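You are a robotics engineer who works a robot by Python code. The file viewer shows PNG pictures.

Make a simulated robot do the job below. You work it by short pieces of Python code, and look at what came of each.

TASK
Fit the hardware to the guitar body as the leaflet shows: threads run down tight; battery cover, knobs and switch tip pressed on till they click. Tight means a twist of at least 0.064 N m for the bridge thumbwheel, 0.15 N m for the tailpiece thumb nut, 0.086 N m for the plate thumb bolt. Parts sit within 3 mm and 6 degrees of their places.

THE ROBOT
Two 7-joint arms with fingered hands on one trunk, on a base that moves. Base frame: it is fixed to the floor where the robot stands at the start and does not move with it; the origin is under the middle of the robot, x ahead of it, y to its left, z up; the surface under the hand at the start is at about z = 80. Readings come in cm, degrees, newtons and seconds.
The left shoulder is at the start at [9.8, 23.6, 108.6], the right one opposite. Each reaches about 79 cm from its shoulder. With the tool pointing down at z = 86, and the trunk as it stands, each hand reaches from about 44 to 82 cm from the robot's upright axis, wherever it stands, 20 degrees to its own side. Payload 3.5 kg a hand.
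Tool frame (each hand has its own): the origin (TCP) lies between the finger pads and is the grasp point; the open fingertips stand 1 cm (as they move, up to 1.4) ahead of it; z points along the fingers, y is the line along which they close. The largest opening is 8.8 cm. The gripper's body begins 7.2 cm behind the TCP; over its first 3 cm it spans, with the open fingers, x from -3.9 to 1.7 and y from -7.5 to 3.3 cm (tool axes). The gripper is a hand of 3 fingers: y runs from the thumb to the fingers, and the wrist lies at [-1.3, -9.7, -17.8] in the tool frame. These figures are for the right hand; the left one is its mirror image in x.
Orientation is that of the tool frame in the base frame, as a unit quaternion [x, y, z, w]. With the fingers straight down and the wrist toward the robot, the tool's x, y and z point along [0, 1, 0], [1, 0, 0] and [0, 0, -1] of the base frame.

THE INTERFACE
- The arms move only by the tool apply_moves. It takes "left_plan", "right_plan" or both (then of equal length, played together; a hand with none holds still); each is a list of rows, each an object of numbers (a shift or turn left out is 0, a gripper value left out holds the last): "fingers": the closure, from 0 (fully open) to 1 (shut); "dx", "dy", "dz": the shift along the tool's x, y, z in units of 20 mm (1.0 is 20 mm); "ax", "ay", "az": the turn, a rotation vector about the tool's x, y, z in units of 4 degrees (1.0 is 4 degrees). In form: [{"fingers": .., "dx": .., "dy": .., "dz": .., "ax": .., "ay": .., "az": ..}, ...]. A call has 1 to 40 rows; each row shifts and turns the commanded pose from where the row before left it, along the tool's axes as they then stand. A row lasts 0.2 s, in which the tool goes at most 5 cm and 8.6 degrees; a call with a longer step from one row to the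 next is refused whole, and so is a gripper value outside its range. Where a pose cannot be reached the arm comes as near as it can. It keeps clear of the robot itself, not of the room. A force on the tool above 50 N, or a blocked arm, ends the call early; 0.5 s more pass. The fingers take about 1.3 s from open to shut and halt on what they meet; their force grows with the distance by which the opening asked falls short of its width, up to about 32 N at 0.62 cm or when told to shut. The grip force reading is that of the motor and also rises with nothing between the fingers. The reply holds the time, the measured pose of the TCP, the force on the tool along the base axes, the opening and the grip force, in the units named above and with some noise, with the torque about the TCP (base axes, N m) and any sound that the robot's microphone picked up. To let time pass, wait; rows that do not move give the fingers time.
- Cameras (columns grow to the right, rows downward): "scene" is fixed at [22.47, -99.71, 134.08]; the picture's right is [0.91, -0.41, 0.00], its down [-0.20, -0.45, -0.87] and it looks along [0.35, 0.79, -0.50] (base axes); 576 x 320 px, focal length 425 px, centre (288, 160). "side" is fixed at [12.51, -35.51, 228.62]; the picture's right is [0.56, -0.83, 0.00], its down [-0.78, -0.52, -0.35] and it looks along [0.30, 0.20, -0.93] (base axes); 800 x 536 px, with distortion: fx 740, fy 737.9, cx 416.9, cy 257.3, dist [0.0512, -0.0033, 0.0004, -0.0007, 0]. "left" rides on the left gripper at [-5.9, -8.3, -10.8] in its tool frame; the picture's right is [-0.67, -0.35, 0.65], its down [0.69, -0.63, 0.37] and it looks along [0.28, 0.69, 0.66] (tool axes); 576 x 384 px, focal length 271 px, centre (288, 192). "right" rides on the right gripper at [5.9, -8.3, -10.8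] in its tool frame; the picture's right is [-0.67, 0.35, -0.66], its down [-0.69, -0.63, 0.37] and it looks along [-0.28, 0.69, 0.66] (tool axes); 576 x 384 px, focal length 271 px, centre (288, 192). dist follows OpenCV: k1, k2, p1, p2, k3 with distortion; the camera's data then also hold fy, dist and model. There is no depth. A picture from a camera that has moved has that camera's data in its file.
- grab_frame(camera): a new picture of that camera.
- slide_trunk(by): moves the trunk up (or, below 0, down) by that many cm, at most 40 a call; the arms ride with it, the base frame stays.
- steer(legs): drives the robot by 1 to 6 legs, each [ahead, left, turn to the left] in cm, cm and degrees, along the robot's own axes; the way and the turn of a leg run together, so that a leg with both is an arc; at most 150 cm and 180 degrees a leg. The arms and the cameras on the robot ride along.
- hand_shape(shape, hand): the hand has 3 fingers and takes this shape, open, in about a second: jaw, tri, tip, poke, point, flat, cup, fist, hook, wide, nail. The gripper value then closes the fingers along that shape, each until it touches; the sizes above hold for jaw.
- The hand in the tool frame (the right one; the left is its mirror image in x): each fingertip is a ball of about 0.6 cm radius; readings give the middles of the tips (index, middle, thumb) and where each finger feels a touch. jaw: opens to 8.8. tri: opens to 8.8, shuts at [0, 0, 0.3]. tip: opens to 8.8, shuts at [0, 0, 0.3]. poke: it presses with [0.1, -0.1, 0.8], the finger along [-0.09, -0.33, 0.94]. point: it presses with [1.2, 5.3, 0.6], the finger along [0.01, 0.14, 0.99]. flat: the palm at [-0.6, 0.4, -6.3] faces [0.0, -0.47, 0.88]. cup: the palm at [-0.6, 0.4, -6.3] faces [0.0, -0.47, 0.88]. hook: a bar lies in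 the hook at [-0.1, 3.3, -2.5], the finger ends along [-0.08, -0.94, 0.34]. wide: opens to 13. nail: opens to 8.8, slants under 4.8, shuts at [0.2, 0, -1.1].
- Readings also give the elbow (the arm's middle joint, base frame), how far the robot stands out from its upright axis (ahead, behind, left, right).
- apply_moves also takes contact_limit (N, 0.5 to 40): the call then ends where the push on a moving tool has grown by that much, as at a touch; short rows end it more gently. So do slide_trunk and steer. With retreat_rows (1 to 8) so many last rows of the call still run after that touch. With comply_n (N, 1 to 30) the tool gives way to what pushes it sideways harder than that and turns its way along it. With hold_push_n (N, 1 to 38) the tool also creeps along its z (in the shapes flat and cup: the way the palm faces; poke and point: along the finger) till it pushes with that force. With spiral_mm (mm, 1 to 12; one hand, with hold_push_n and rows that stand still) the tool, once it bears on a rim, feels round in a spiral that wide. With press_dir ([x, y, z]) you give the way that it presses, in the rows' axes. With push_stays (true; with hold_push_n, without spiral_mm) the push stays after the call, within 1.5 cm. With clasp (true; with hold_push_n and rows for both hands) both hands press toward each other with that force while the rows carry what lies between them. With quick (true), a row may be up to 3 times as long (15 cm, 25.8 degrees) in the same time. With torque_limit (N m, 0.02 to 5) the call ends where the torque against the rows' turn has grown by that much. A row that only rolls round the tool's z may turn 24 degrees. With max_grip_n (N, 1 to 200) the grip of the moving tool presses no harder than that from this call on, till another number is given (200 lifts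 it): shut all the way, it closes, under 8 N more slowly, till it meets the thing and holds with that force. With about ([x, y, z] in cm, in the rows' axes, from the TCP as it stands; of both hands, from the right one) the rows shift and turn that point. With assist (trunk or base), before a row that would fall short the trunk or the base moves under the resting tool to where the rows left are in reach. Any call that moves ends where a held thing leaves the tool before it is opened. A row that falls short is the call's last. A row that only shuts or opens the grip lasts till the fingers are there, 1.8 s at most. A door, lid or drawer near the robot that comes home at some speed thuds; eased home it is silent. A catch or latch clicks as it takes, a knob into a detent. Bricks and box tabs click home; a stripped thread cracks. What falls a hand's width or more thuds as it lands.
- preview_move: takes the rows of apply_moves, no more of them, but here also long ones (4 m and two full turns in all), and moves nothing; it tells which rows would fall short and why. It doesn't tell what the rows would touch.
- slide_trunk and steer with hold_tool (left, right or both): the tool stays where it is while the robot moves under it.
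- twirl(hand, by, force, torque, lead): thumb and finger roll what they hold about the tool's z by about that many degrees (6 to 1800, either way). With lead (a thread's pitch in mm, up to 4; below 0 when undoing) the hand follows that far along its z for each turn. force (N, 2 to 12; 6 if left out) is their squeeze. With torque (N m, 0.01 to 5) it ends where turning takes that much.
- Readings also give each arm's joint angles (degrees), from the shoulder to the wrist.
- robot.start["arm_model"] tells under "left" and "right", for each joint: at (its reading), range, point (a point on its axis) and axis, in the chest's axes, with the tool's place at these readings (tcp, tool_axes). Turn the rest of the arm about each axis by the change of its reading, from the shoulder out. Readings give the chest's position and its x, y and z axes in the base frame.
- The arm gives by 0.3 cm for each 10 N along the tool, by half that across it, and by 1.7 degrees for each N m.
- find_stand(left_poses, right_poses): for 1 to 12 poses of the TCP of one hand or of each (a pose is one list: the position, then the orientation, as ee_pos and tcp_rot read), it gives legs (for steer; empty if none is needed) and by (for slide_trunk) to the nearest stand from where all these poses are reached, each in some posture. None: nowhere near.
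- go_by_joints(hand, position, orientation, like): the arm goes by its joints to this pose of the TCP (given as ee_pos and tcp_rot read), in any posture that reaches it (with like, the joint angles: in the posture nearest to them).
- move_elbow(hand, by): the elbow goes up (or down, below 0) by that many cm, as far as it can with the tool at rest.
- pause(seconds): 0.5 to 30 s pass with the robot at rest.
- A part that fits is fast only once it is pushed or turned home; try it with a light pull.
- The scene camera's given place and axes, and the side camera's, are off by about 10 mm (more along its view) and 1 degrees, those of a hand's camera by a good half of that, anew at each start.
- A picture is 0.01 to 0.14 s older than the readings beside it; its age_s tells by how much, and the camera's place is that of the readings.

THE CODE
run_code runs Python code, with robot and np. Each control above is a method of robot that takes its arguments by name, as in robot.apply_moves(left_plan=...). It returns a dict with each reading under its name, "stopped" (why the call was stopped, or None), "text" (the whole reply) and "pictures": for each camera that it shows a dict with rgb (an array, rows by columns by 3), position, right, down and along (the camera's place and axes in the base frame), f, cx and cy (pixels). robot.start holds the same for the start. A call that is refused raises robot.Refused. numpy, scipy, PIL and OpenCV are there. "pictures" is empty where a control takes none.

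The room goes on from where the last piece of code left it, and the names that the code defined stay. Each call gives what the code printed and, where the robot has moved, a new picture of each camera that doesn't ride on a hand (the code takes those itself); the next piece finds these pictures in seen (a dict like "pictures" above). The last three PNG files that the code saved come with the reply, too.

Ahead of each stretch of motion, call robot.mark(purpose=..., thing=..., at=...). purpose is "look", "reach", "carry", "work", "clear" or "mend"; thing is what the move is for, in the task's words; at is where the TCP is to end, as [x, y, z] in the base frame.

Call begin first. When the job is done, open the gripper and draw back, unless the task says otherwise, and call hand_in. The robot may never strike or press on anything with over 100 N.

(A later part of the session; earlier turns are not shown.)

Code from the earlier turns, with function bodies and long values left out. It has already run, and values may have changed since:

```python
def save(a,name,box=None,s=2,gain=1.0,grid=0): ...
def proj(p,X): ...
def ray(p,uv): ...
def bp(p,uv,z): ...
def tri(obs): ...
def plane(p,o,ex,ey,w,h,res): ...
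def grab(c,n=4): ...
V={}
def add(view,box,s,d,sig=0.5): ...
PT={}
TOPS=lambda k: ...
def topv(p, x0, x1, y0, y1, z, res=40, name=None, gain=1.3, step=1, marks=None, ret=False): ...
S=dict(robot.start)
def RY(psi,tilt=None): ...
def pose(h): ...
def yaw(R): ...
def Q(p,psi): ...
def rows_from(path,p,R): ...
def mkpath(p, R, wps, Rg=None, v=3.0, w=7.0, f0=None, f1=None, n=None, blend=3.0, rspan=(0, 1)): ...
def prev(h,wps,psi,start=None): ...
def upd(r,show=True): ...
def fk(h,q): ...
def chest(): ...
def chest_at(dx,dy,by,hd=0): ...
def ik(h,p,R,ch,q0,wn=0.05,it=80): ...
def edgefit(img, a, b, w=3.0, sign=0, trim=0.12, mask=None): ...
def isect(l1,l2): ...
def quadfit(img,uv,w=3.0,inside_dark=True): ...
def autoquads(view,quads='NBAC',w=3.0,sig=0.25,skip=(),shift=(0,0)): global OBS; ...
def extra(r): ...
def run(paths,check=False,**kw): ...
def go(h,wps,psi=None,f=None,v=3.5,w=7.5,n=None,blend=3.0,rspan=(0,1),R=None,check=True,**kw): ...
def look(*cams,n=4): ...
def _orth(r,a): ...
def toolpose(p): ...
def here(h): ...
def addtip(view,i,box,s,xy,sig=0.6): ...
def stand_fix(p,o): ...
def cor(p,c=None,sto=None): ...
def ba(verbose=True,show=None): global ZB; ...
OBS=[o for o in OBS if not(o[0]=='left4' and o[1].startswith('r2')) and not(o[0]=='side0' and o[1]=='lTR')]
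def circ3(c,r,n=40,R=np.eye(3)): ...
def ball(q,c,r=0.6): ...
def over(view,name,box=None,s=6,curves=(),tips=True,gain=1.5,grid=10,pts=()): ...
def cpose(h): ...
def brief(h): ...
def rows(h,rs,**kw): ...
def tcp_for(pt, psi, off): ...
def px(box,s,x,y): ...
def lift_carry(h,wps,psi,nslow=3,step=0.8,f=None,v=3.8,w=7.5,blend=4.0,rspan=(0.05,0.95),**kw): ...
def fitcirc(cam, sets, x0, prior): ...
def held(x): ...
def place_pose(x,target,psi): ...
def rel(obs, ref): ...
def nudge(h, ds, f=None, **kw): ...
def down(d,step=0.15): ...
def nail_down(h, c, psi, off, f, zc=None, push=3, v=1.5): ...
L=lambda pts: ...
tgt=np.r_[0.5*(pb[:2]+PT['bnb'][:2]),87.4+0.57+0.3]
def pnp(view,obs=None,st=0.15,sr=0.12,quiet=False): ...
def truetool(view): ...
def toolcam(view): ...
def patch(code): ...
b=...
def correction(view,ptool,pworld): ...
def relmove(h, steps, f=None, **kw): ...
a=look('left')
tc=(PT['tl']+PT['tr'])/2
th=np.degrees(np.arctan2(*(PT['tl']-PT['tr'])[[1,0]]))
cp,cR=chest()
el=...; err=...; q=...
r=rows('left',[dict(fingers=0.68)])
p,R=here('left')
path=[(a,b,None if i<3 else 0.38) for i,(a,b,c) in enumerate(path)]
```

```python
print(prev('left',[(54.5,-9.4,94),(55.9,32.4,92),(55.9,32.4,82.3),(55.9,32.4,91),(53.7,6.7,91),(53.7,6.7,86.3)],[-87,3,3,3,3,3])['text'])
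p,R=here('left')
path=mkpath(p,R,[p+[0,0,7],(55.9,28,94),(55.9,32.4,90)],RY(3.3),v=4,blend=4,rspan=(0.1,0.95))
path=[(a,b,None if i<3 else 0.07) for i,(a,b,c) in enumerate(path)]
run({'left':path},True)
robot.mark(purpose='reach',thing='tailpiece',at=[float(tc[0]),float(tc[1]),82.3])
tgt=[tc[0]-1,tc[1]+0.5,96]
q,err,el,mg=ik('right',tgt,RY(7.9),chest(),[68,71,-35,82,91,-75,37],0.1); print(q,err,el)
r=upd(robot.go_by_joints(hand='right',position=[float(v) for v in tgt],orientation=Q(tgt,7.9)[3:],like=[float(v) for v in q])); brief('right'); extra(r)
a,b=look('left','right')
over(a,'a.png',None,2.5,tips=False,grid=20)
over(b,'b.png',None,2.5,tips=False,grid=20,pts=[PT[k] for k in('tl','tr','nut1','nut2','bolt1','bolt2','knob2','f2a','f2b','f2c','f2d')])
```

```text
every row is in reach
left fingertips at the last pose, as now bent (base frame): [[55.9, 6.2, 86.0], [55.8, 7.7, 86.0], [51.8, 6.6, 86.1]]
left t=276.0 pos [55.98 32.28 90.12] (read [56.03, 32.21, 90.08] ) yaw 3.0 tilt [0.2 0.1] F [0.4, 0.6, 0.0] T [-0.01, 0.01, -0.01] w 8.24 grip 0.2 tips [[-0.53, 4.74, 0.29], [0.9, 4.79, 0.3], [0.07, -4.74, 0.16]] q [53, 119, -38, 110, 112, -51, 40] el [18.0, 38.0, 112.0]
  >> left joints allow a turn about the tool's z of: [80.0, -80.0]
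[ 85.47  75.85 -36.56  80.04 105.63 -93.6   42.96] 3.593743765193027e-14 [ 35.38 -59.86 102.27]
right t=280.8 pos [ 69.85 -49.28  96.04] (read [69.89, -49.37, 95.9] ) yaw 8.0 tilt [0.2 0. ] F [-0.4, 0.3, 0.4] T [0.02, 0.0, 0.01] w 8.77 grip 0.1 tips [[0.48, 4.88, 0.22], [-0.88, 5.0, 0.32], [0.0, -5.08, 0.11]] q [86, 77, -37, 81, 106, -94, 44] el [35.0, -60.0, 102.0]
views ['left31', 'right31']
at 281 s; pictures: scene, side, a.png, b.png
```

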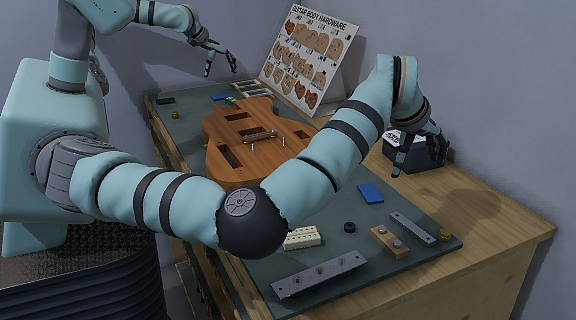

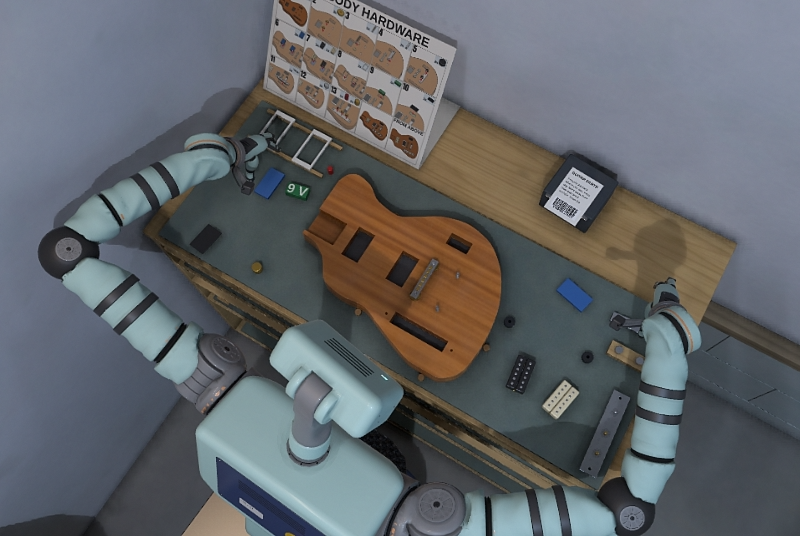

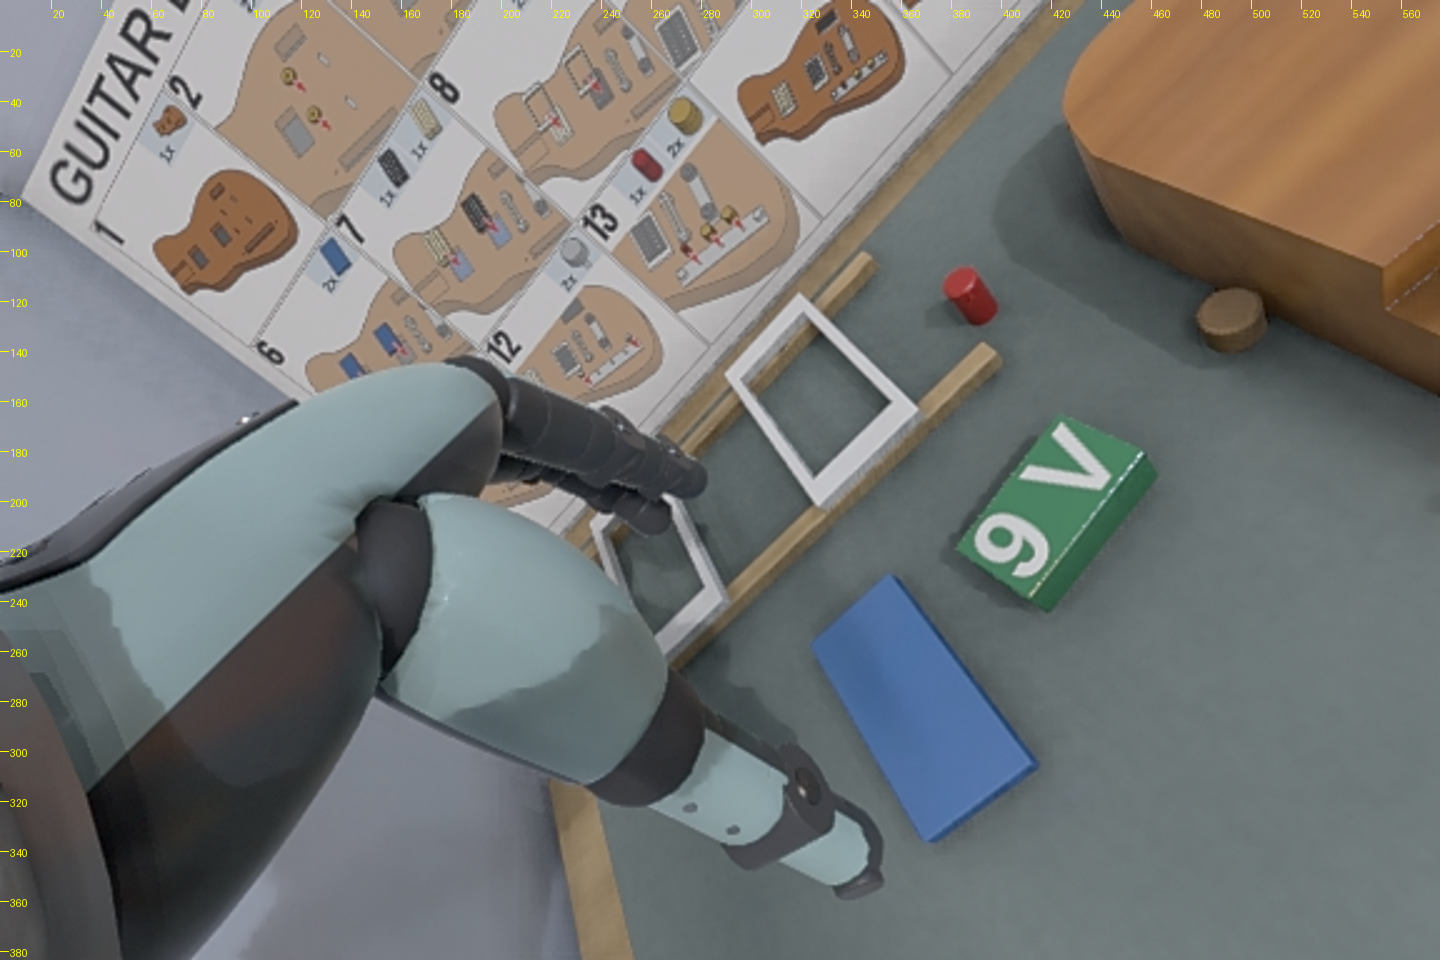

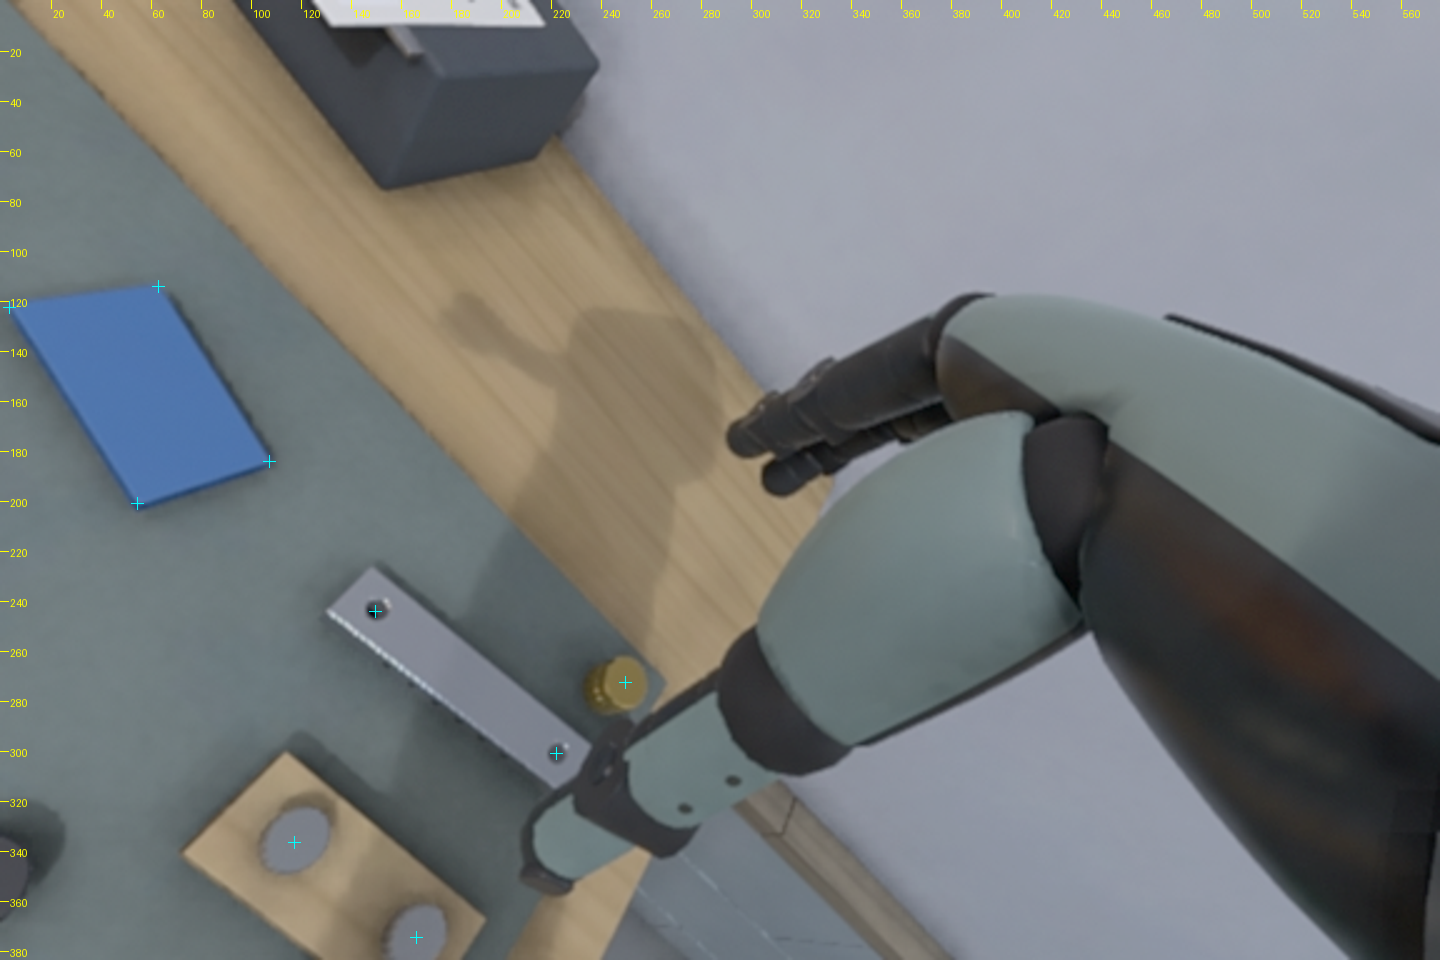

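```python
add('right31',(0,0),2.5,dict(tl=(377,608),tr=(558,752),knob2=(626,682),bolt1=(296,840),bolt2=(417,939),f2a=(160,284),f2b=(8,303),f2c=(139,505),f2d=(271,461)),0.5)
add('left31',(0,0),2.5,dict(r2fr=(800,292),r2fl=(724,375),r2nr=(921,410),r2nl=(820,506),r1nr=(728,597),r1fl=(590,528),tip=(960,281),f1fr=(891,573),f1fl=(810,644),f1nr=(1036,762),f1nl=(928,840),b9fr=(1062,414),b9fl=(957,548),b9nr=(1145,452),b9nl=(1029,598)),0.5)
add('left17',(0,0),2,dict(f1fr=(748,135),f1fl=(669,203),f1nr=(850,245),f1nl=(743,315),b9fl=(816,85),b9nl=(872,106)),0.5)
add('left4',(230,180),7,dict(b9nr=(338,434)),0.6)
add('left0',(250,150),5,dict(b9fr=(522,622),b9fl=(419,766),b9nr=(598,682),b9nl=(491,840)),0.6)
ba(False,['tl','tr','knob2','bolt1','bolt2','f2a','f2b','f2c','f2d','f1fr','f1fl','f1nr','f1nl','b9fr','b9fl','b9nr','b9nl','tip','r2fr','r2fl','r2nr','r2nl','r1fr','r1fl','r1nr','r1nl','nut1','nut2'])
tc=(PT['tl']+PT['tr'])/2; th=np.degrees(np.arctan2(*(PT['tl']-PT['tr'])[[1,0]])); print(tc,th)
t=tcp_for(tc,th-90,[-0.1,-0.05,0])
p,R=here('right')
path=mkpath(p,R,[(t[0],t[1],88),(t[0],t[1],82.9)],RY(th-90),v=2.2,f1=0.6,blend=2)
run({'right':path},True)
a=look('right')
over(a,'a.png',(160,140,380,340),5,grid=10,pts=[PT['tl'],PT['tr']])
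```

```text
ZB 85.44 +- 0.04 stands {0: array([-0.08,  0.05,  0.02])}
scene [ 0.64 -0.68 -0.38 -0.22 -0.65 -0.44] [0.27 0.27 0.23 0.15 0.14 0.14]
side [ 0.25 -0.15  0.4   0.09 -0.09  0.28] [0.35 0.42 0.15 0.16 0.13 0.07]
left [-0.12 -0.29 -0.06  0.44  0.56  0.08] [0.02 0.02 0.04 0.06 0.07 0.05]
right [ 0.22  0.53  0.84  0.34  0.11 -0.17] [0.05 0.05 0.07 0.1  0.11 0.07]
tips [[-0.8, -1.1], [-0.7, -0.3], [0.0, 1.5], [1.3, -0.8], [0.2, 1.0], [-0.3, -0.4], [0.0, 0.8], [0.1, 0.2]]
left0 rms 0.55 [('lBR', [0.4, -1.9])] [-0.   -0.11 -0.03  0.03  0.01 -0.  ]
left1 rms 0.06 [] [ 0.05 -0.03 -0.05  0.02  0.02  0.01]
left17 rms 0.33 [] [-0.    0.06  0.   -0.01  0.    0.  ]
left2 rms 0.36 [] [ 0.06  0.04  0.02 -0.01  0.01 -0.  ]
left20 rms 0.37 [] [ 0.1   0.02 -0.02 -0.    0.01 -0.  ]
left21 rms 0.48 [] [-0.04 -0.09  0.07  0.03 -0.02  0.04]
left25 rms 0.17 [] [-0.08  0.04  0.   -0.01 -0.01  0.  ]
left28 rms 0.24 [] [ 0.06 -0.    0.01  0.01  0.02  0.02]
left29 rms 0.12 [] [ 0.06 -0.03 -0.07 -0.01  0.01 -0.01]
left3 rms 0.94 [('r1fr', [-1.9, 0.0]), ('r1nr', [-0.1, -3.2]), ('r2nr', [-1.1, 1.2])] [-0.01 -0.    0.03 -0.03 -0.04 -0.03]
left31 rms 0.55 [('r1nr', [0.4, 1.3])] [-0.02  0.02 -0.   -0.01 -0.01 -0.01]
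left4 rms 0.57 [('r1nr', [-1.1, -0.9])] [-0.07 -0.16  0.04  0.02 -0.   -0.01]
left5 rms 0.41 [] [ 0.05  0.   -0.02 -0.    0.01  0.01]
left6 rms 0.07 [] [-0.03  0.02 -0.   -0.   -0.    0.  ]
left7 rms 0.04 [] [ 0.01  0.01 -0.   -0.    0.   -0.  ]
left9 rms 0.70 [('tnb', [0.1, 1.7])] [-0.01  0.12 -0.01 -0.02  0.    0.01]
right0 rms 0.43 [] [ 0.02 -0.02 -0.03  0.04 -0.01 -0.04]
right1 rms 0.29 [] [-0.1  -0.09 -0.05  0.   -0.03  0.02]
right2 rms 0.49 [('f2c', [0.2, 1.3])] [ 0.07  0.03  0.08 -0.02  0.03  0.01]
right3 rms 0.34 [] [ 0.02  0.04  0.03 -0.02  0.01 -0.  ]
right31 rms 0.14 [] [-0.02  0.02  0.   -0.   -0.   -0.  ]
right9 rms 0.32 [] [ 0.   -0.04 -0.03  0.01 -0.    0.01]
scene0 rms 0.39 [] 
side0 rms 0.24 [] 
side2 rms 0.22 [] 
tl [ 70.39 -45.73  82.53] [0.1  0.07 0.17]
tr [ 71.49 -53.83  82.51] [0.11 0.09 0.18]
knob2 [ 75.2  -54.2   82.97] [0.13 0.09 0.18]
bolt1 [ 64.43 -49.06  83.5 ] [0.08 0.07 0.16]
bolt2 [ 64.66 -53.48  83.44] [0.08 0.08 0.15]
f2a [ 72.69 -33.25  82.09] [0.09 0.07 0.13]
f2b [ 69.08 -32.52  82.05] [0.08 0.07 0.12]
f2c [ 67.83 -39.12  81.97] [0.09 0.06 0.15]
f2d [ 71.46 -39.8   81.9 ] [0.1  0.07 0.17]
f1fr [59.42 30.81 81.98] [0.11 0.05 0.12]
f1fl [59.21 34.44 82.01] [0.11 0.06 0.12]
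f1nr [52.71 30.34 81.8 ] [0.06 0.04 0.11]
f1nl [52.45 33.85 82.08] [0.07 0.05 0.12]
b9fr [59.42 23.88 82.86] [0.12 0.05 0.2 ]
b9fl [58.19 28.47 82.83] [0.08 0.04 0.09]
b9nr [57.11 23.22 82.74] [0.09 0.04 0.14]
b9nl [55.79 27.81 82.78] [0.06 0.04 0.09]
tip [65.65 22.92 83.22] [0.11 0.05 0.13]
r2fr [72.23 27.14 82.68] [0.15 0.07 0.15]
r2fl [71.96 31.98 82.71] [0.16 0.09 0.17]
r2nr [63.29 26.69 82.32] [0.09 0.06 0.12]
r2nl [62.99 31.54 82.48] [0.08 0.05 0.09]
r1fr [71.67 36.97 82.51] [0.12 0.08 0.1 ]
r1fl [71.28 41.85 82.7 ] [0.13 0.1  0.1 ]
r1nr [62.72 36.58 82.16] [0.11 0.07 0.1 ]
r1nl [62.75 41.57 82.29] [0.2  0.13 0.17]
nut1 [ 57.72 -27.95  82.52] [0.08 0.06 0.13]
nut2 [ 60.04 -44.74  82.5 ] [0.11 0.09 0.16]
[ 70.94 -49.78  82.52] 97.74255551384694
right t=282.7 pos [ 70.83 -49.66  83.03] (read [70.96, -49.62, 82.93] ) yaw 7.7 tilt [-0.2  0.1] F [0.2, 0.4, 1.2] T [0.01, 0.01, -0.01] w 3.54 grip 0.0 tips [[0.57, 2.37, 0.32], [-0.92, 2.33, 0.29], [-0.01, -2.37, 0.17]] q [70, 74, -37, 84, 93, -76, 39] el [34.0, -61.0, 97.0]
  >> right joints allow a turn about the tool's z of: [100.0, -70.0]
views ['right32']
at 283 s; pictures: scene, side, a.png
```

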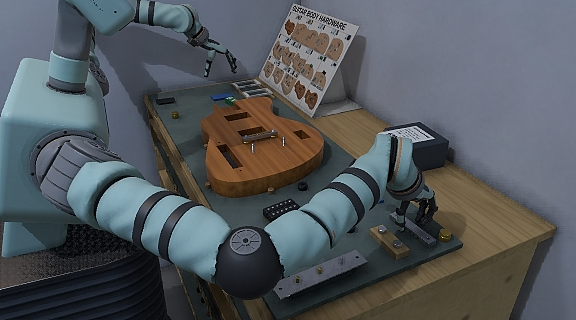

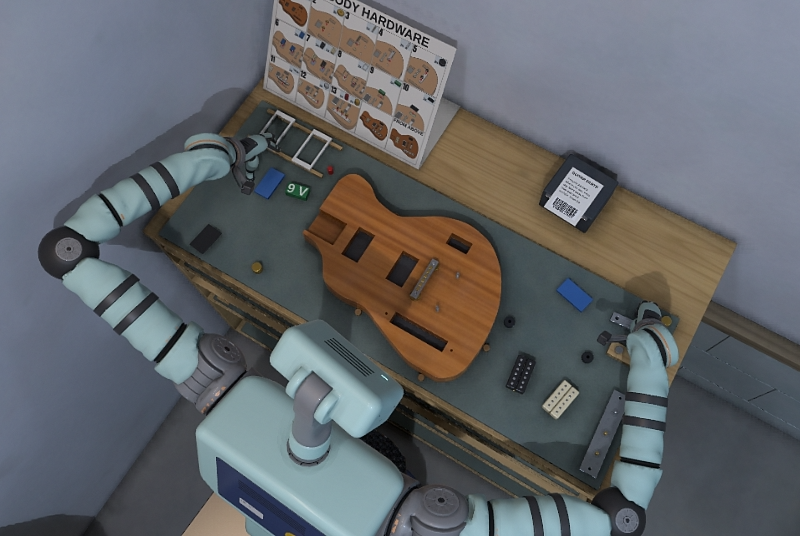

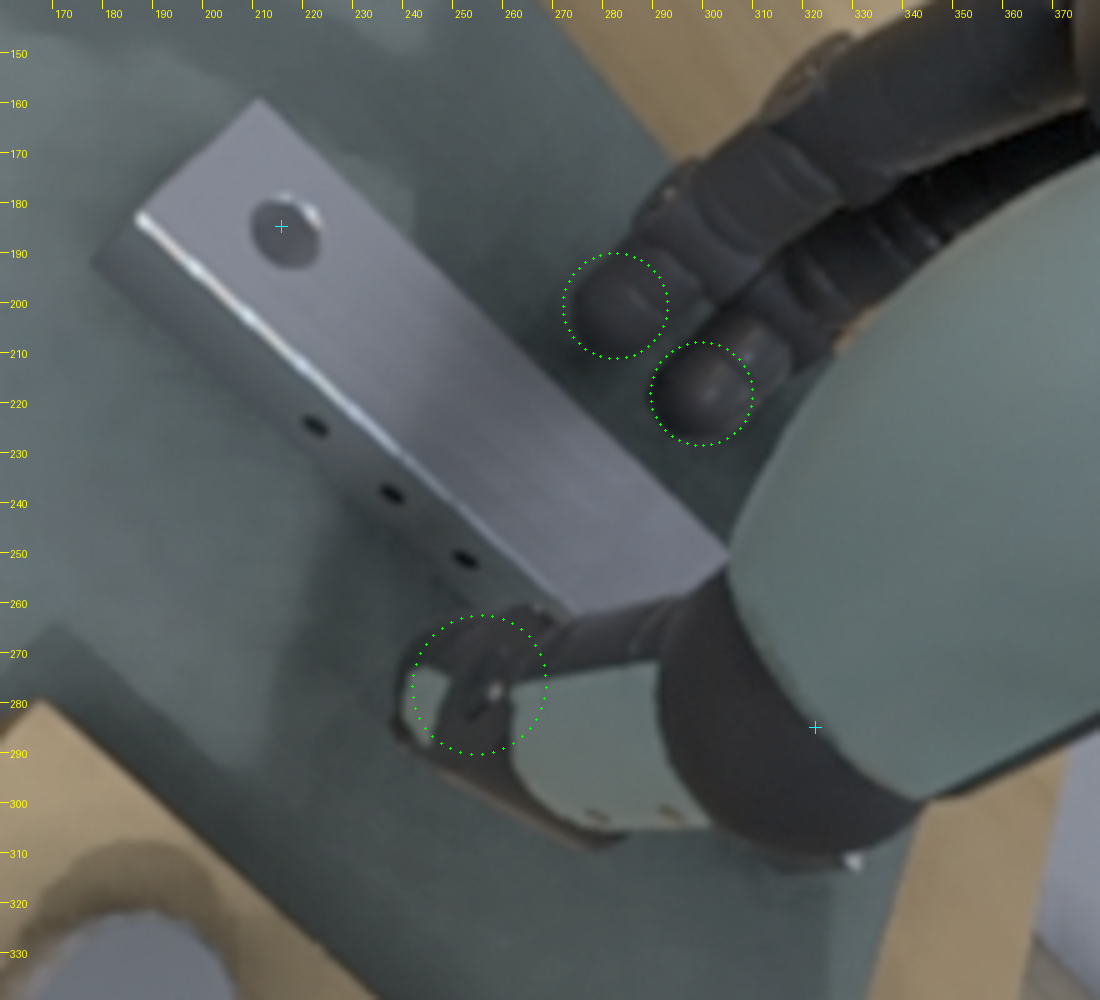

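```python
OBS.append(('right32','tl',px((160,140),5,286,233),0.4))
r=nudge('right',[(0.04,-0.04,-0.35),(0.04,-0.04,-0.33)])
r=rows('right',[dict(fingers=1.0)],max_grip_n=11)
a0=look('right')
over(a0,'c.png',(170,145,330,290),7,grid=10,tips=False)
pc=(PT['tnt']+PT['tft'])/2; ph=np.degrees(np.arctan2(*(PT['tft']-PT['tnt'])[[1,0]])); print(pc,ph)
if 1.3<S['right_gripper_width']<2.2:
    t=tcp_for(pc,ph+90,[-0.1,-0.05,0])
    robot.mark(purpose='carry',thing='tailpiece',at=[float(t[0]),float(t[1]),86.5])
    lift_carry('right',[92.5,(t[0]+0.5,t[1]-2,92.5),(t[0],t[1],90)],ph+90,nslow=2,rspan=(0.12,0.92))
    a=look('right')
    over(a,'a.png',(170,145,330,290),7,tips=False,grid=10,pts=[PT['tnt'],PT['tnb']])
    over(a,'b.png',None,2.5,tips=False,grid=20,pts=[PT[k] for k in('tnt','tnb','tft','tfb','bnt','Cfl','Cfr','Cnr','Cnl','HL','HR','Bnr','Bnl','Bfr')])
```

```text
right t=283.4 pos [ 70.96 -49.75  82.35] (read [71.1, -49.77, 82.26] ) yaw 7.7 tilt [-0.2  0.2] F [0.4, -0.3, 1.0] T [0.02, -0.01, 0.03] w 3.54 grip 0.1 tips [[0.57, 2.37, 0.32], [-0.92, 2.33, 0.29], [-0.01, -2.37, 0.17]] q [70, 73, -37, 83, 92, -75, 38] el [34.0, -61.0, 96.0]
  >> right_touch: [-, [-0.6, 2.24, 1.04], -]
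  >> right joints allow a turn about the tool's z of: [130.0, -70.0]
right t=285.1 pos [ 70.94 -49.75  82.38] (read [71.09, -49.76, 82.29] ) yaw 7.7 tilt [-0.2  0.1] F [-0.9, 0.0, 1.1] T [0.02, -0.01, 0.03] w 1.45 grip 10.9 tips [[0.53, 1.27, 0.4], [-0.99, 1.37, 0.31], [0.05, -1.49, 0.21]] q [70, 73, -37, 83, 92, -75, 38] el [34.0, -61.0, 96.0]
  >> left_mean force: [0.18, 0.06, 0.35]
  >> right_mean force: [0.81, 0.03, 1.06]
  >> right_touch: [[0.54, 0.86, 0.36], [-0.94, 0.86, 0.31], [0.0, -1.13, 0.22]]
  >> right joints allow a turn about the tool's z of: [130.0, -70.0]
views ['right33']
[ 54.83 -14.6   87.82] 2.9518308214777926
right t=290.0 pos [ 54.85 -14.49  89.89] (read [54.95, -14.56, 89.71] ) yaw 93.0 tilt [-0.  -0.1] F [0.2, -0.8, -1.2] T [-0.01, -0.04, 0.03] w 1.39 grip 11.7 tips [[0.54, 1.22, 0.43], [-0.99, 1.37, 0.31], [0.05, -1.49, 0.21]] q [90, 45, -42, 100, 127, -97, 8] el [44.0, -48.0, 96.0]
  >> right_touch: [[0.51, 0.89, 0.37], [-0.91, 0.87, 0.28], [0.1, -1.13, 0.23]]
  >> right joints allow a turn about the tool's z of: [170.0, -50.0]
views ['right34']
at 290 s; pictures: scene, side, c.png, a.png, b.png
```

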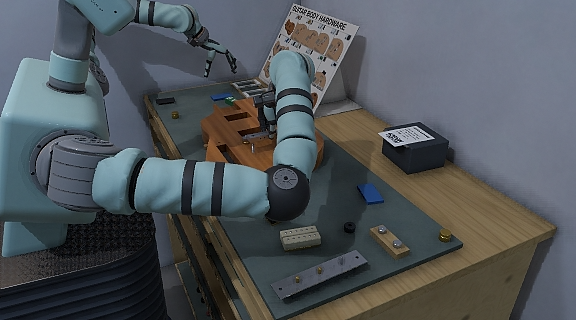

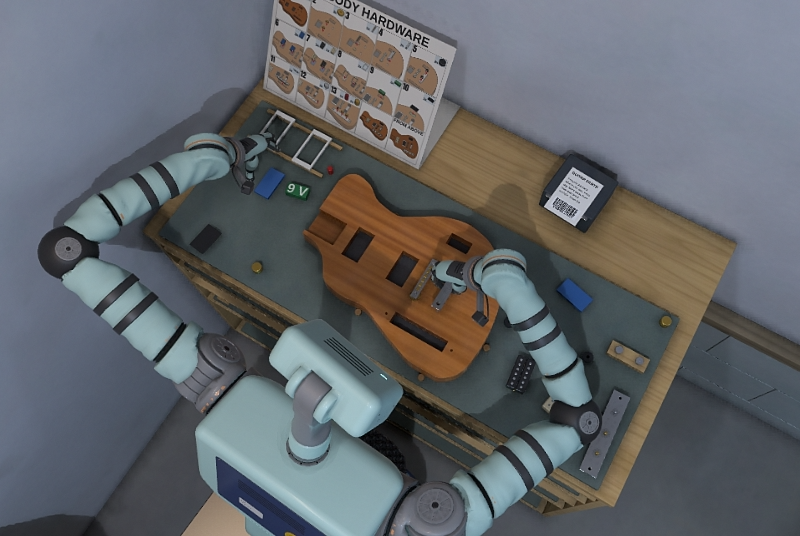

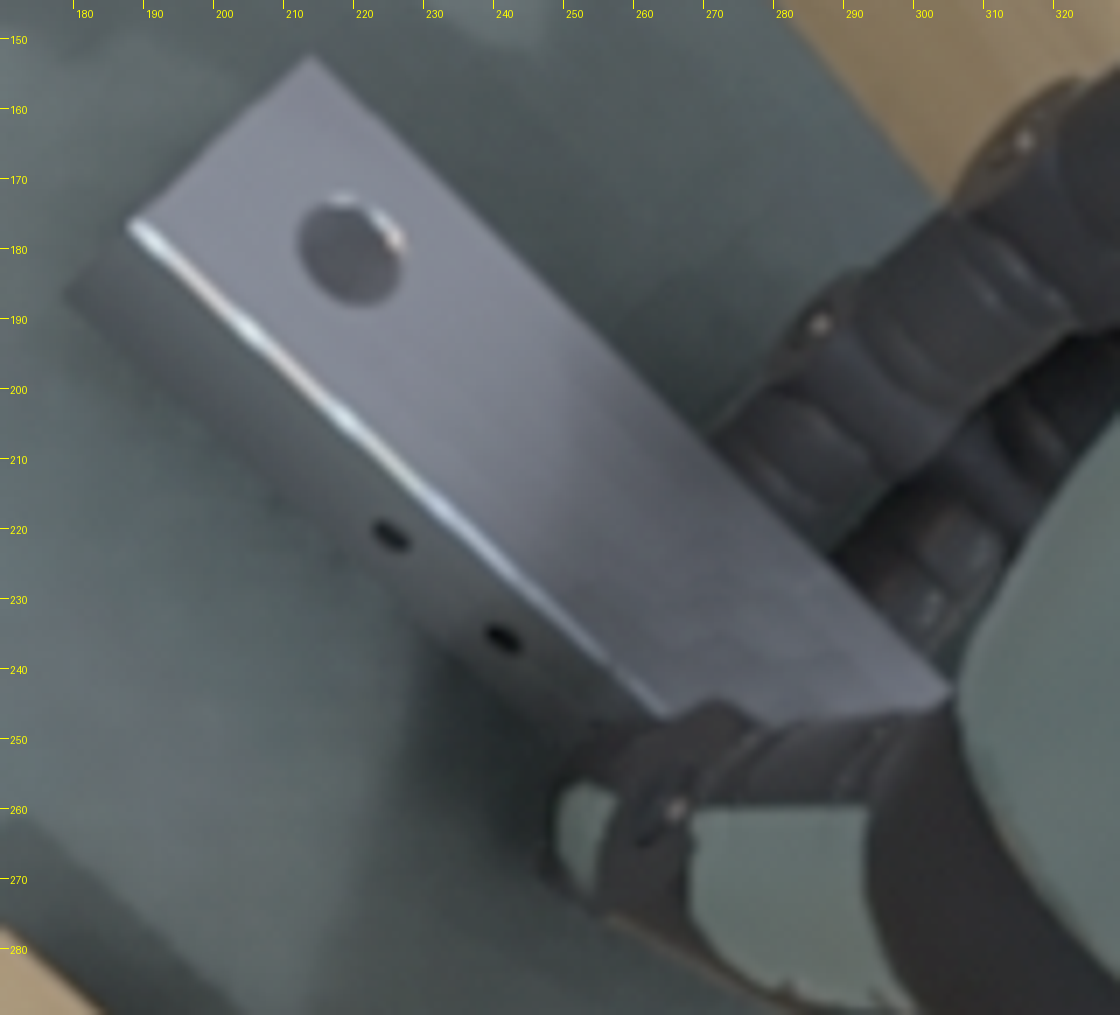

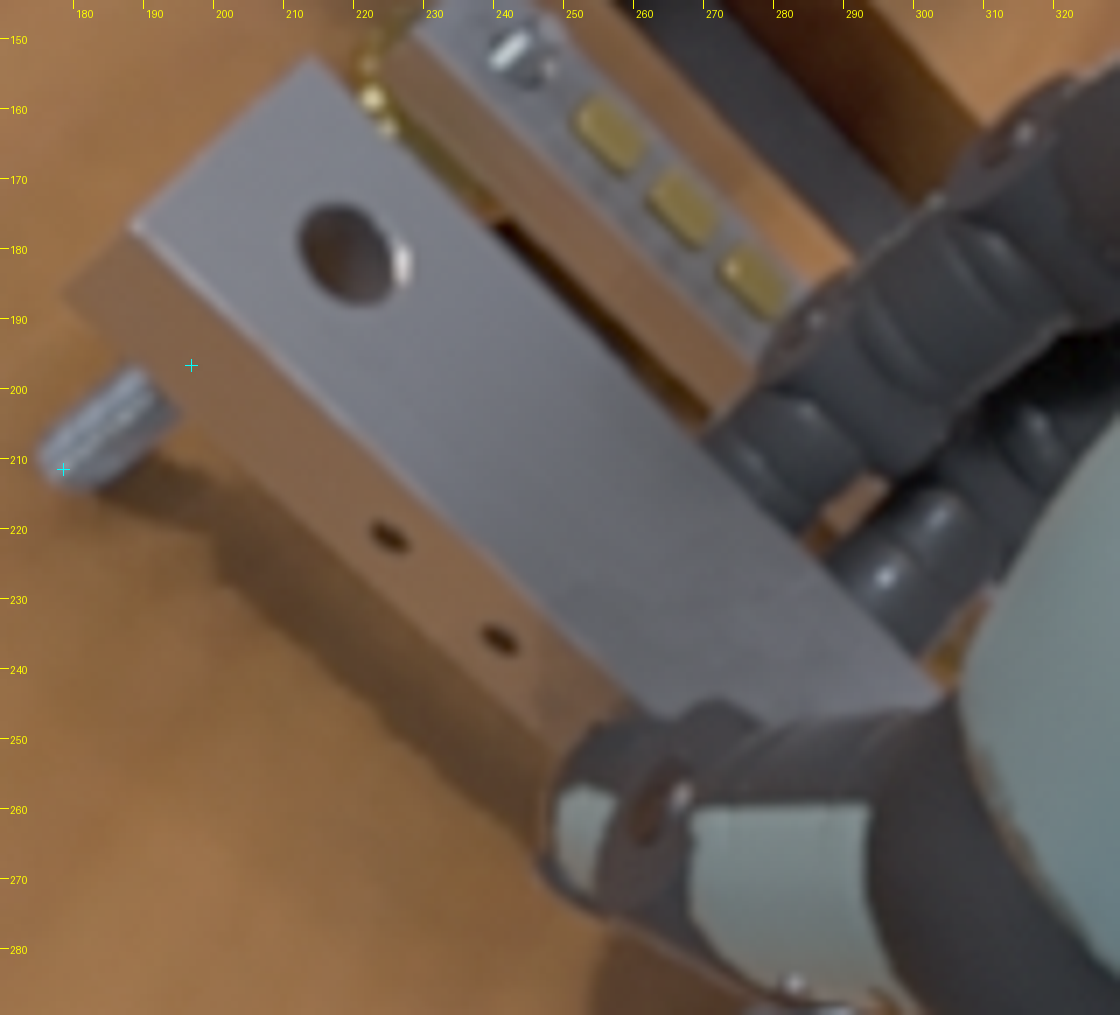

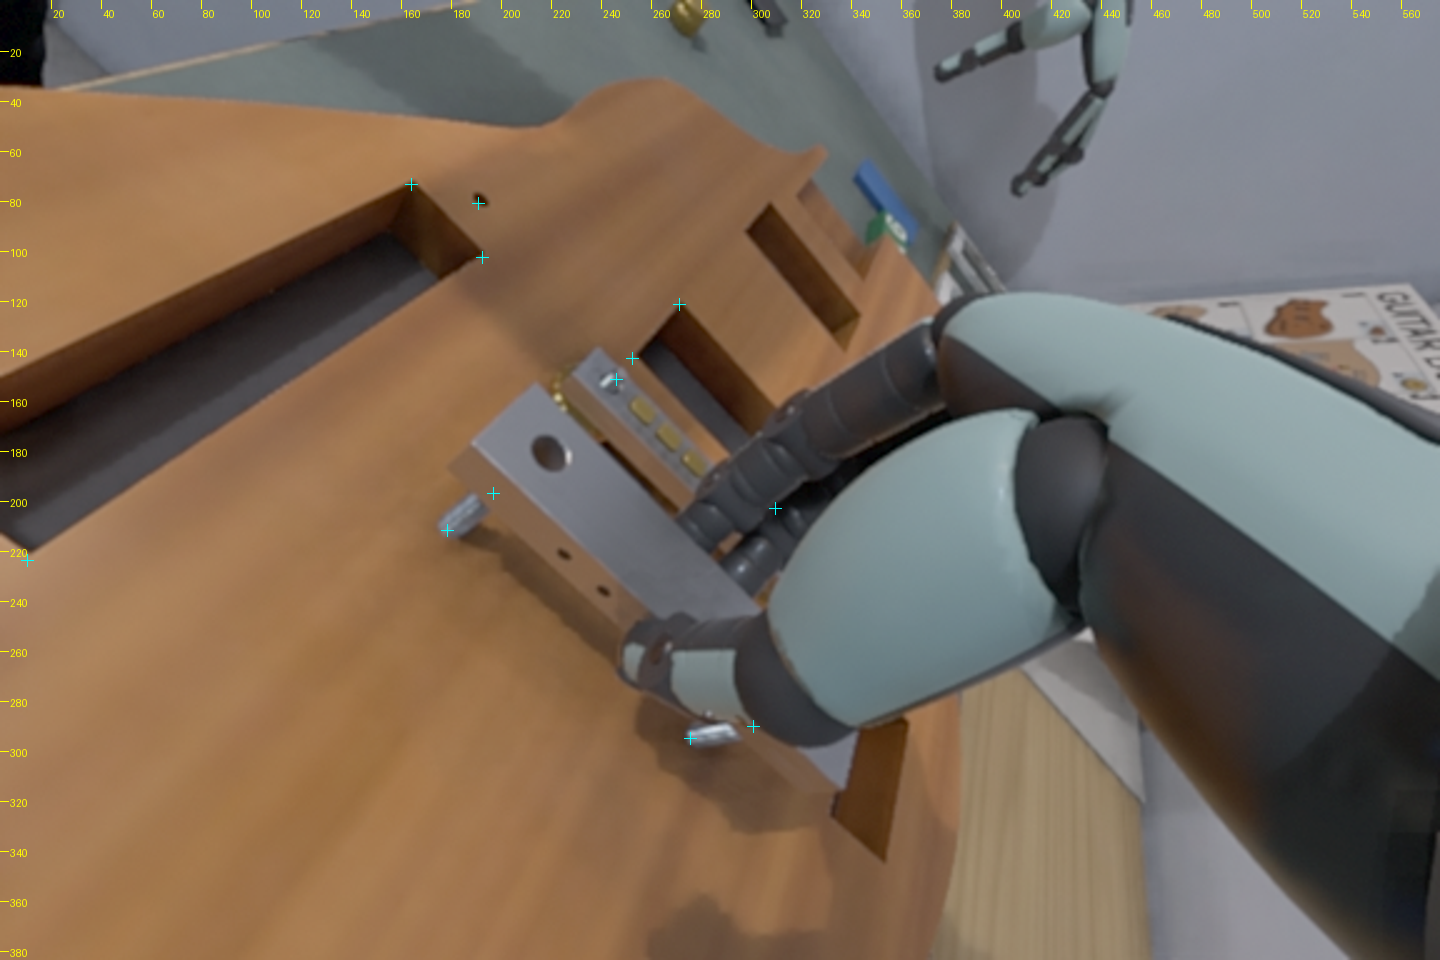

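```python
add('right34',(170,145),7,dict(tnb=(75,458)),0.4)
add('right34',(0,0),2.5,dict(HL=(480,200),tfb=(694,736),Cfr=(29,551),Nnr=(746,230),Nnl=(771,201),Nfr=(846,352),Nfl=(860,315),Afr=(885,862),Afl=(909,720),Anr=(831,816)),0.7)
print(list(autoquads('right34','NC',w=4)))
add('right34',(0,0),2.5,dict(Bnl=(679,302)),0.6)
ba(False,['tnb','tfb','tnt','tft','HL','HR'])
pnp('right34')
B=(170,145); q=toolcam('right34'); g=V['right34']['rgb'].astype(float)
zt=82.33-82.47
print({k:bp(q,px(B,7,*u),zt).round(2).tolist() for k,u in dict(h=(351,254),c1=(311,52),c2=(128,226),e1=(940,690),e2=(650,708)).items()},'far',bp(q,px((0,0),2.5,843,789),zt),'bottom',bp(q,px(B,7,57,294),zt+1.2))
for img,a,b in ((g[...,2],(500,240),(930,680)),(g[...,2]-g[...,0],(150,245),(640,700))):
    l=edgefit(img,px(B,7,*a),px(B,7,*b),2.0); A=bp(q,l[0],zt); Bq=bp(q,l[0]+l[1]*70,zt); print(np.round(l[2:4],2),A,Bq,np.degrees(np.arctan2(*(A-Bq)[[1,0]])))
over('right34','a.png',(160,175,330,330),7,tips=False,curves=[circ3(PT['tnb'],0.3),circ3(PT['tfb'],0.3)])
```

```text
['Nfl', 'Nfr', 'Nnr', 'Nnl', 'Cfl', 'Cnl']
ZB 85.46 +- 0.04 stands {0: array([-0.08,  0.05,  0.  ])}
scene [ 0.63 -0.68 -0.45 -0.22 -0.65 -0.41] [0.26 0.27 0.23 0.15 0.14 0.13]
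side [ 0.15 -0.13  0.38  0.1  -0.06  0.29] [0.34 0.42 0.14 0.16 0.13 0.06]
left [-0.12 -0.29 -0.07  0.45  0.56  0.09] [0.02 0.02 0.04 0.06 0.07 0.05]
right [ 0.21  0.56  0.83  0.38  0.1  -0.14] [0.03 0.04 0.05 0.08 0.07 0.05]
tips [[-0.8, -1.0], [-0.7, -0.3], [0.0, 1.5], [1.3, -0.7], [0.3, 0.8], [-0.1, -0.6], [0.1, 0.9], [0.1, 0.2]]
left0 rms 0.55 [('lBR', [0.4, -1.9])] [-0.   -0.1  -0.02  0.03  0.01 -0.01]
left1 rms 0.06 [] [ 0.04 -0.02 -0.04  0.01  0.02  0.01]
left17 rms 0.33 [] [-0.01  0.06  0.   -0.01  0.    0.  ]
left2 rms 0.36 [] [ 0.05  0.05  0.02 -0.01  0.01 -0.  ]
left20 rms 0.37 [] [ 0.1   0.03 -0.02 -0.    0.01 -0.  ]
left21 rms 0.49 [] [-0.04 -0.07  0.06  0.03 -0.02  0.03]
left25 rms 0.17 [] [-0.08  0.03  0.01 -0.   -0.01  0.  ]
left28 rms 0.24 [] [ 0.06 -0.02  0.    0.01  0.02  0.01]
left29 rms 0.14 [] [ 0.06 -0.05 -0.08 -0.    0.01 -0.01]
left3 rms 0.94 [('r1fr', [-1.9, 0.0]), ('r1nr', [-0.1, -3.2]), ('r2nr', [-1.1, 1.2])] [-0.02  0.01  0.03 -0.03 -0.04 -0.03]
left31 rms 0.55 [('r1nr', [0.4, 1.3])] [-0.03  0.02 -0.   -0.01 -0.01 -0.01]
left4 rms 0.57 [('r1nr', [-1.1, -0.9])] [-0.07 -0.16  0.04  0.02 -0.   -0.02]
left5 rms 0.43 [] [ 0.04 -0.   -0.02 -0.    0.    0.01]
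left6 rms 0.08 [] [-0.03  0.02 -0.   -0.   -0.    0.  ]
left7 rms 0.03 [] [ 0.01  0.01 -0.   -0.    0.   -0.  ]
left9 rms 0.71 [('tnb', [-0.1, 1.6])] [-0.01  0.13 -0.01 -0.02  0.    0.  ]
right0 rms 0.44 [] [ 0.04 -0.02 -0.04  0.03 -0.   -0.04]
right1 rms 0.28 [] [-0.08 -0.09 -0.06  0.   -0.03  0.02]
right2 rms 0.50 [('f2c', [0.2, 1.4])] [ 0.07  0.04  0.07 -0.02  0.03  0.01]
right3 rms 0.34 [] [ 0.03  0.04  0.03 -0.02  0.01 -0.  ]
right31 rms 0.17 [] [-0.01  0.02  0.01 -0.   -0.   -0.  ]
right32 rms 0.10 [] [-0.03 -0.04 -0.01  0.   -0.    0.  ]
right34 rms 0.59 [] [-0.06  0.08  0.03  0.   -0.01 -0.  ]
right9 rms 0.31 [] [ 0.01 -0.04 -0.03  0.01 -0.    0.01]
scene0 rms 0.39 [] 
side0 rms 0.24 [] 
side2 rms 0.21 [] 
tnb [ 50.74 -14.81  85.47] [0.03 0.03 0.04]
tfb [ 58.9  -14.4   85.46] [0.04 0.03 0.04]
tnt [ 50.74 -14.8   87.84] [0.04 0.03 0.06]
tft [ 58.9  -14.38  87.83] [0.04 0.03 0.06]
HL [44.58 -6.63 85.46] [0.03 0.03 0.04]
HR [ 45.4  -21.6   85.47] [0.04 0.04 0.04]
right34 pnp shift [ 0.03 -0.06 -0.09] rot [0.02 0.   0.02] res {'tnb': [-0.4, -0.2], 'HL': [0.2, -0.2], 'tfb': [-0.1, -0.4], 'Cfr': [0.5, 0.7], 'Afr': [0.1, 0.8], 'Afl': [0.4, 1.1], 'Anr': [-0.3, -0.3], 'Nfl': [0.0, -0.1], 'Nfr': [-0.2, 0.2], 'Nnr': [-0.5, -0.0], 'Nnl': [-0.1, -0.3], 'Cfl': [0.0, 0.1], 'Cnl': [0.2, 0.0], 'Bnl': [0.9, -0.2]}
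{'h': [4.02, -0.1, -0.14], 'c1': [5.11, 0.93, -0.14], 'c2': [5.13, -1.11, -0.14], 'e1': [-1.54, 0.77, -0.14], 'e2': [0.55, -1.15, -0.14]} far [-5.15 -1.23 -0.14] bottom [ 5.13 -1.04  1.06]
[0.18 1.  ] [ 3.3   0.9  -0.14] [-0.39  0.8  -0.14] 1.5704916514159015
[0.17 1.  ] [ 4.96 -1.11 -0.14] [ 1.88 -1.15 -0.14] 0.7691864932477395
at 290 s; pictures: a.png
```

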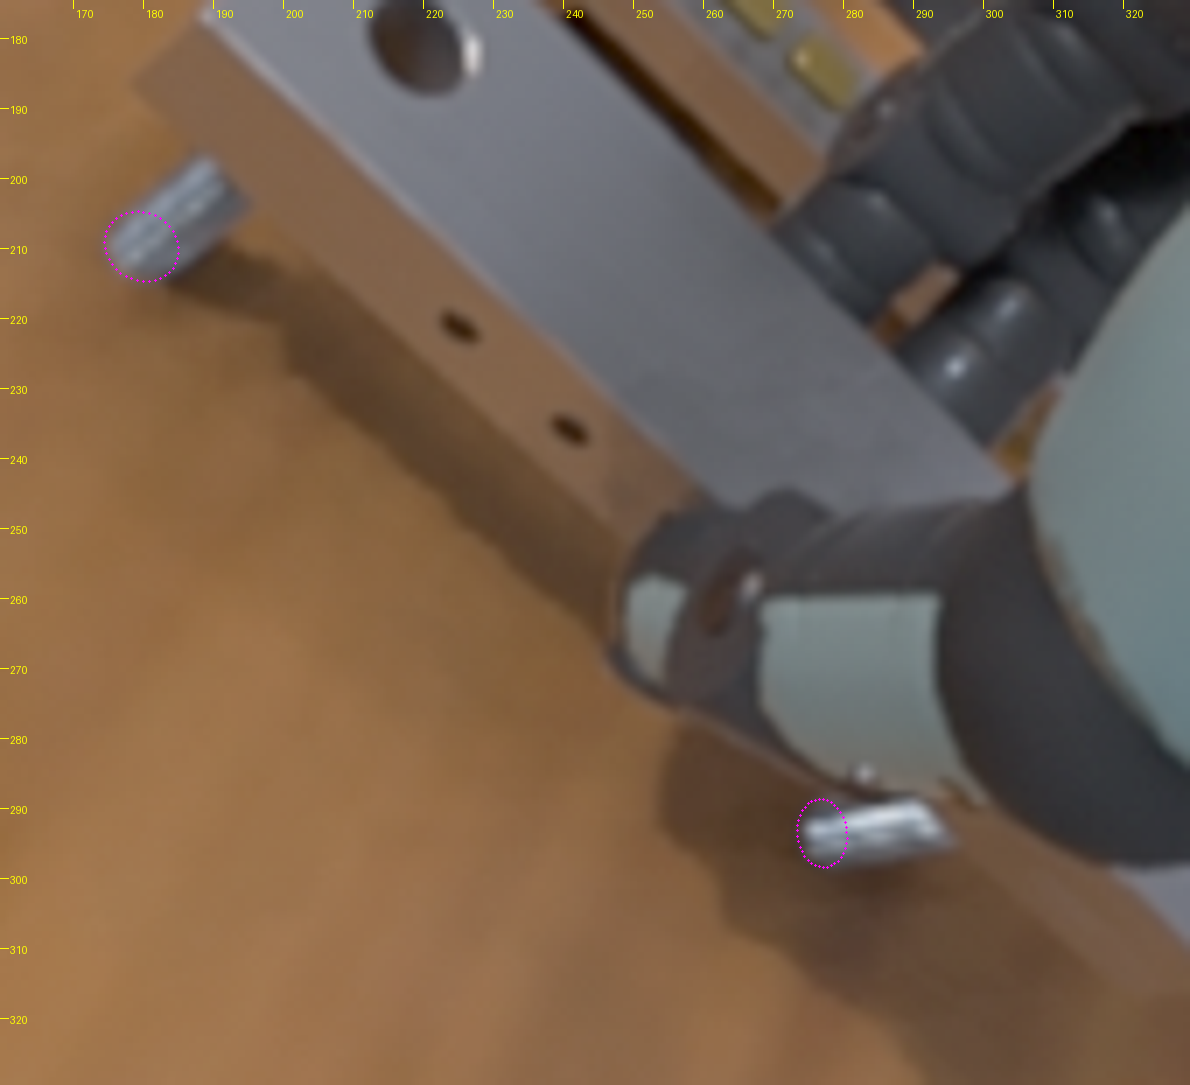

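```python
TLT=[(4.02,-0.10,-0.14),(-4.16,-0.23,-0.14)]
d,ang=correction('right34',TLT,[PT['tnb'],PT['tfb']])
r=relmove('right',[(d/2+[0,0,-0.33],ang/2)]*2)
a=look('right')
print(list(autoquads(a,'NC',w=4)))
over(a,'a.png',(160,160,330,330),7,tips=False,curves=[circ3(PT['tnb'],0.3),circ3(PT['tfb'],0.3)])
```

```text
now [[50.87, -14.85, 89.95], [59.04, -14.55, 89.94]] want [[50.74, -14.81, 85.47], [58.9, -14.4, 85.46]] shift [-0.14  0.09  0.  ] turn 0.76
right t=290.8 pos [ 54.75 -14.45  89.06] (read [54.76, -14.45, 89.08] ) yaw 93.6 tilt [-0.1 -0.2] F [0.1, -0.9, -1.3] T [0.04, 0.0, 0.02] w 1.39 grip 11.0 tips [[0.54, 1.22, 0.43], [-0.99, 1.37, 0.31], [0.05, -1.49, 0.21]] q [89, 45, -42, 100, 127, -97, 7] el [44.0, -48.0, 96.0]
  >> right_touch: [[0.45, 0.9, 0.34], [-0.91, 0.81, 0.38], [-0.05, -1.14, 0.19]]
  >> right joints allow a turn about the tool's z of: [170.0, -50.0]
views ['right35']
['Nfl', 'Nfr', 'Nnr', 'Nnl', 'Cfl', 'Cnl']
at 291 s; pictures: scene, side, a.png
```

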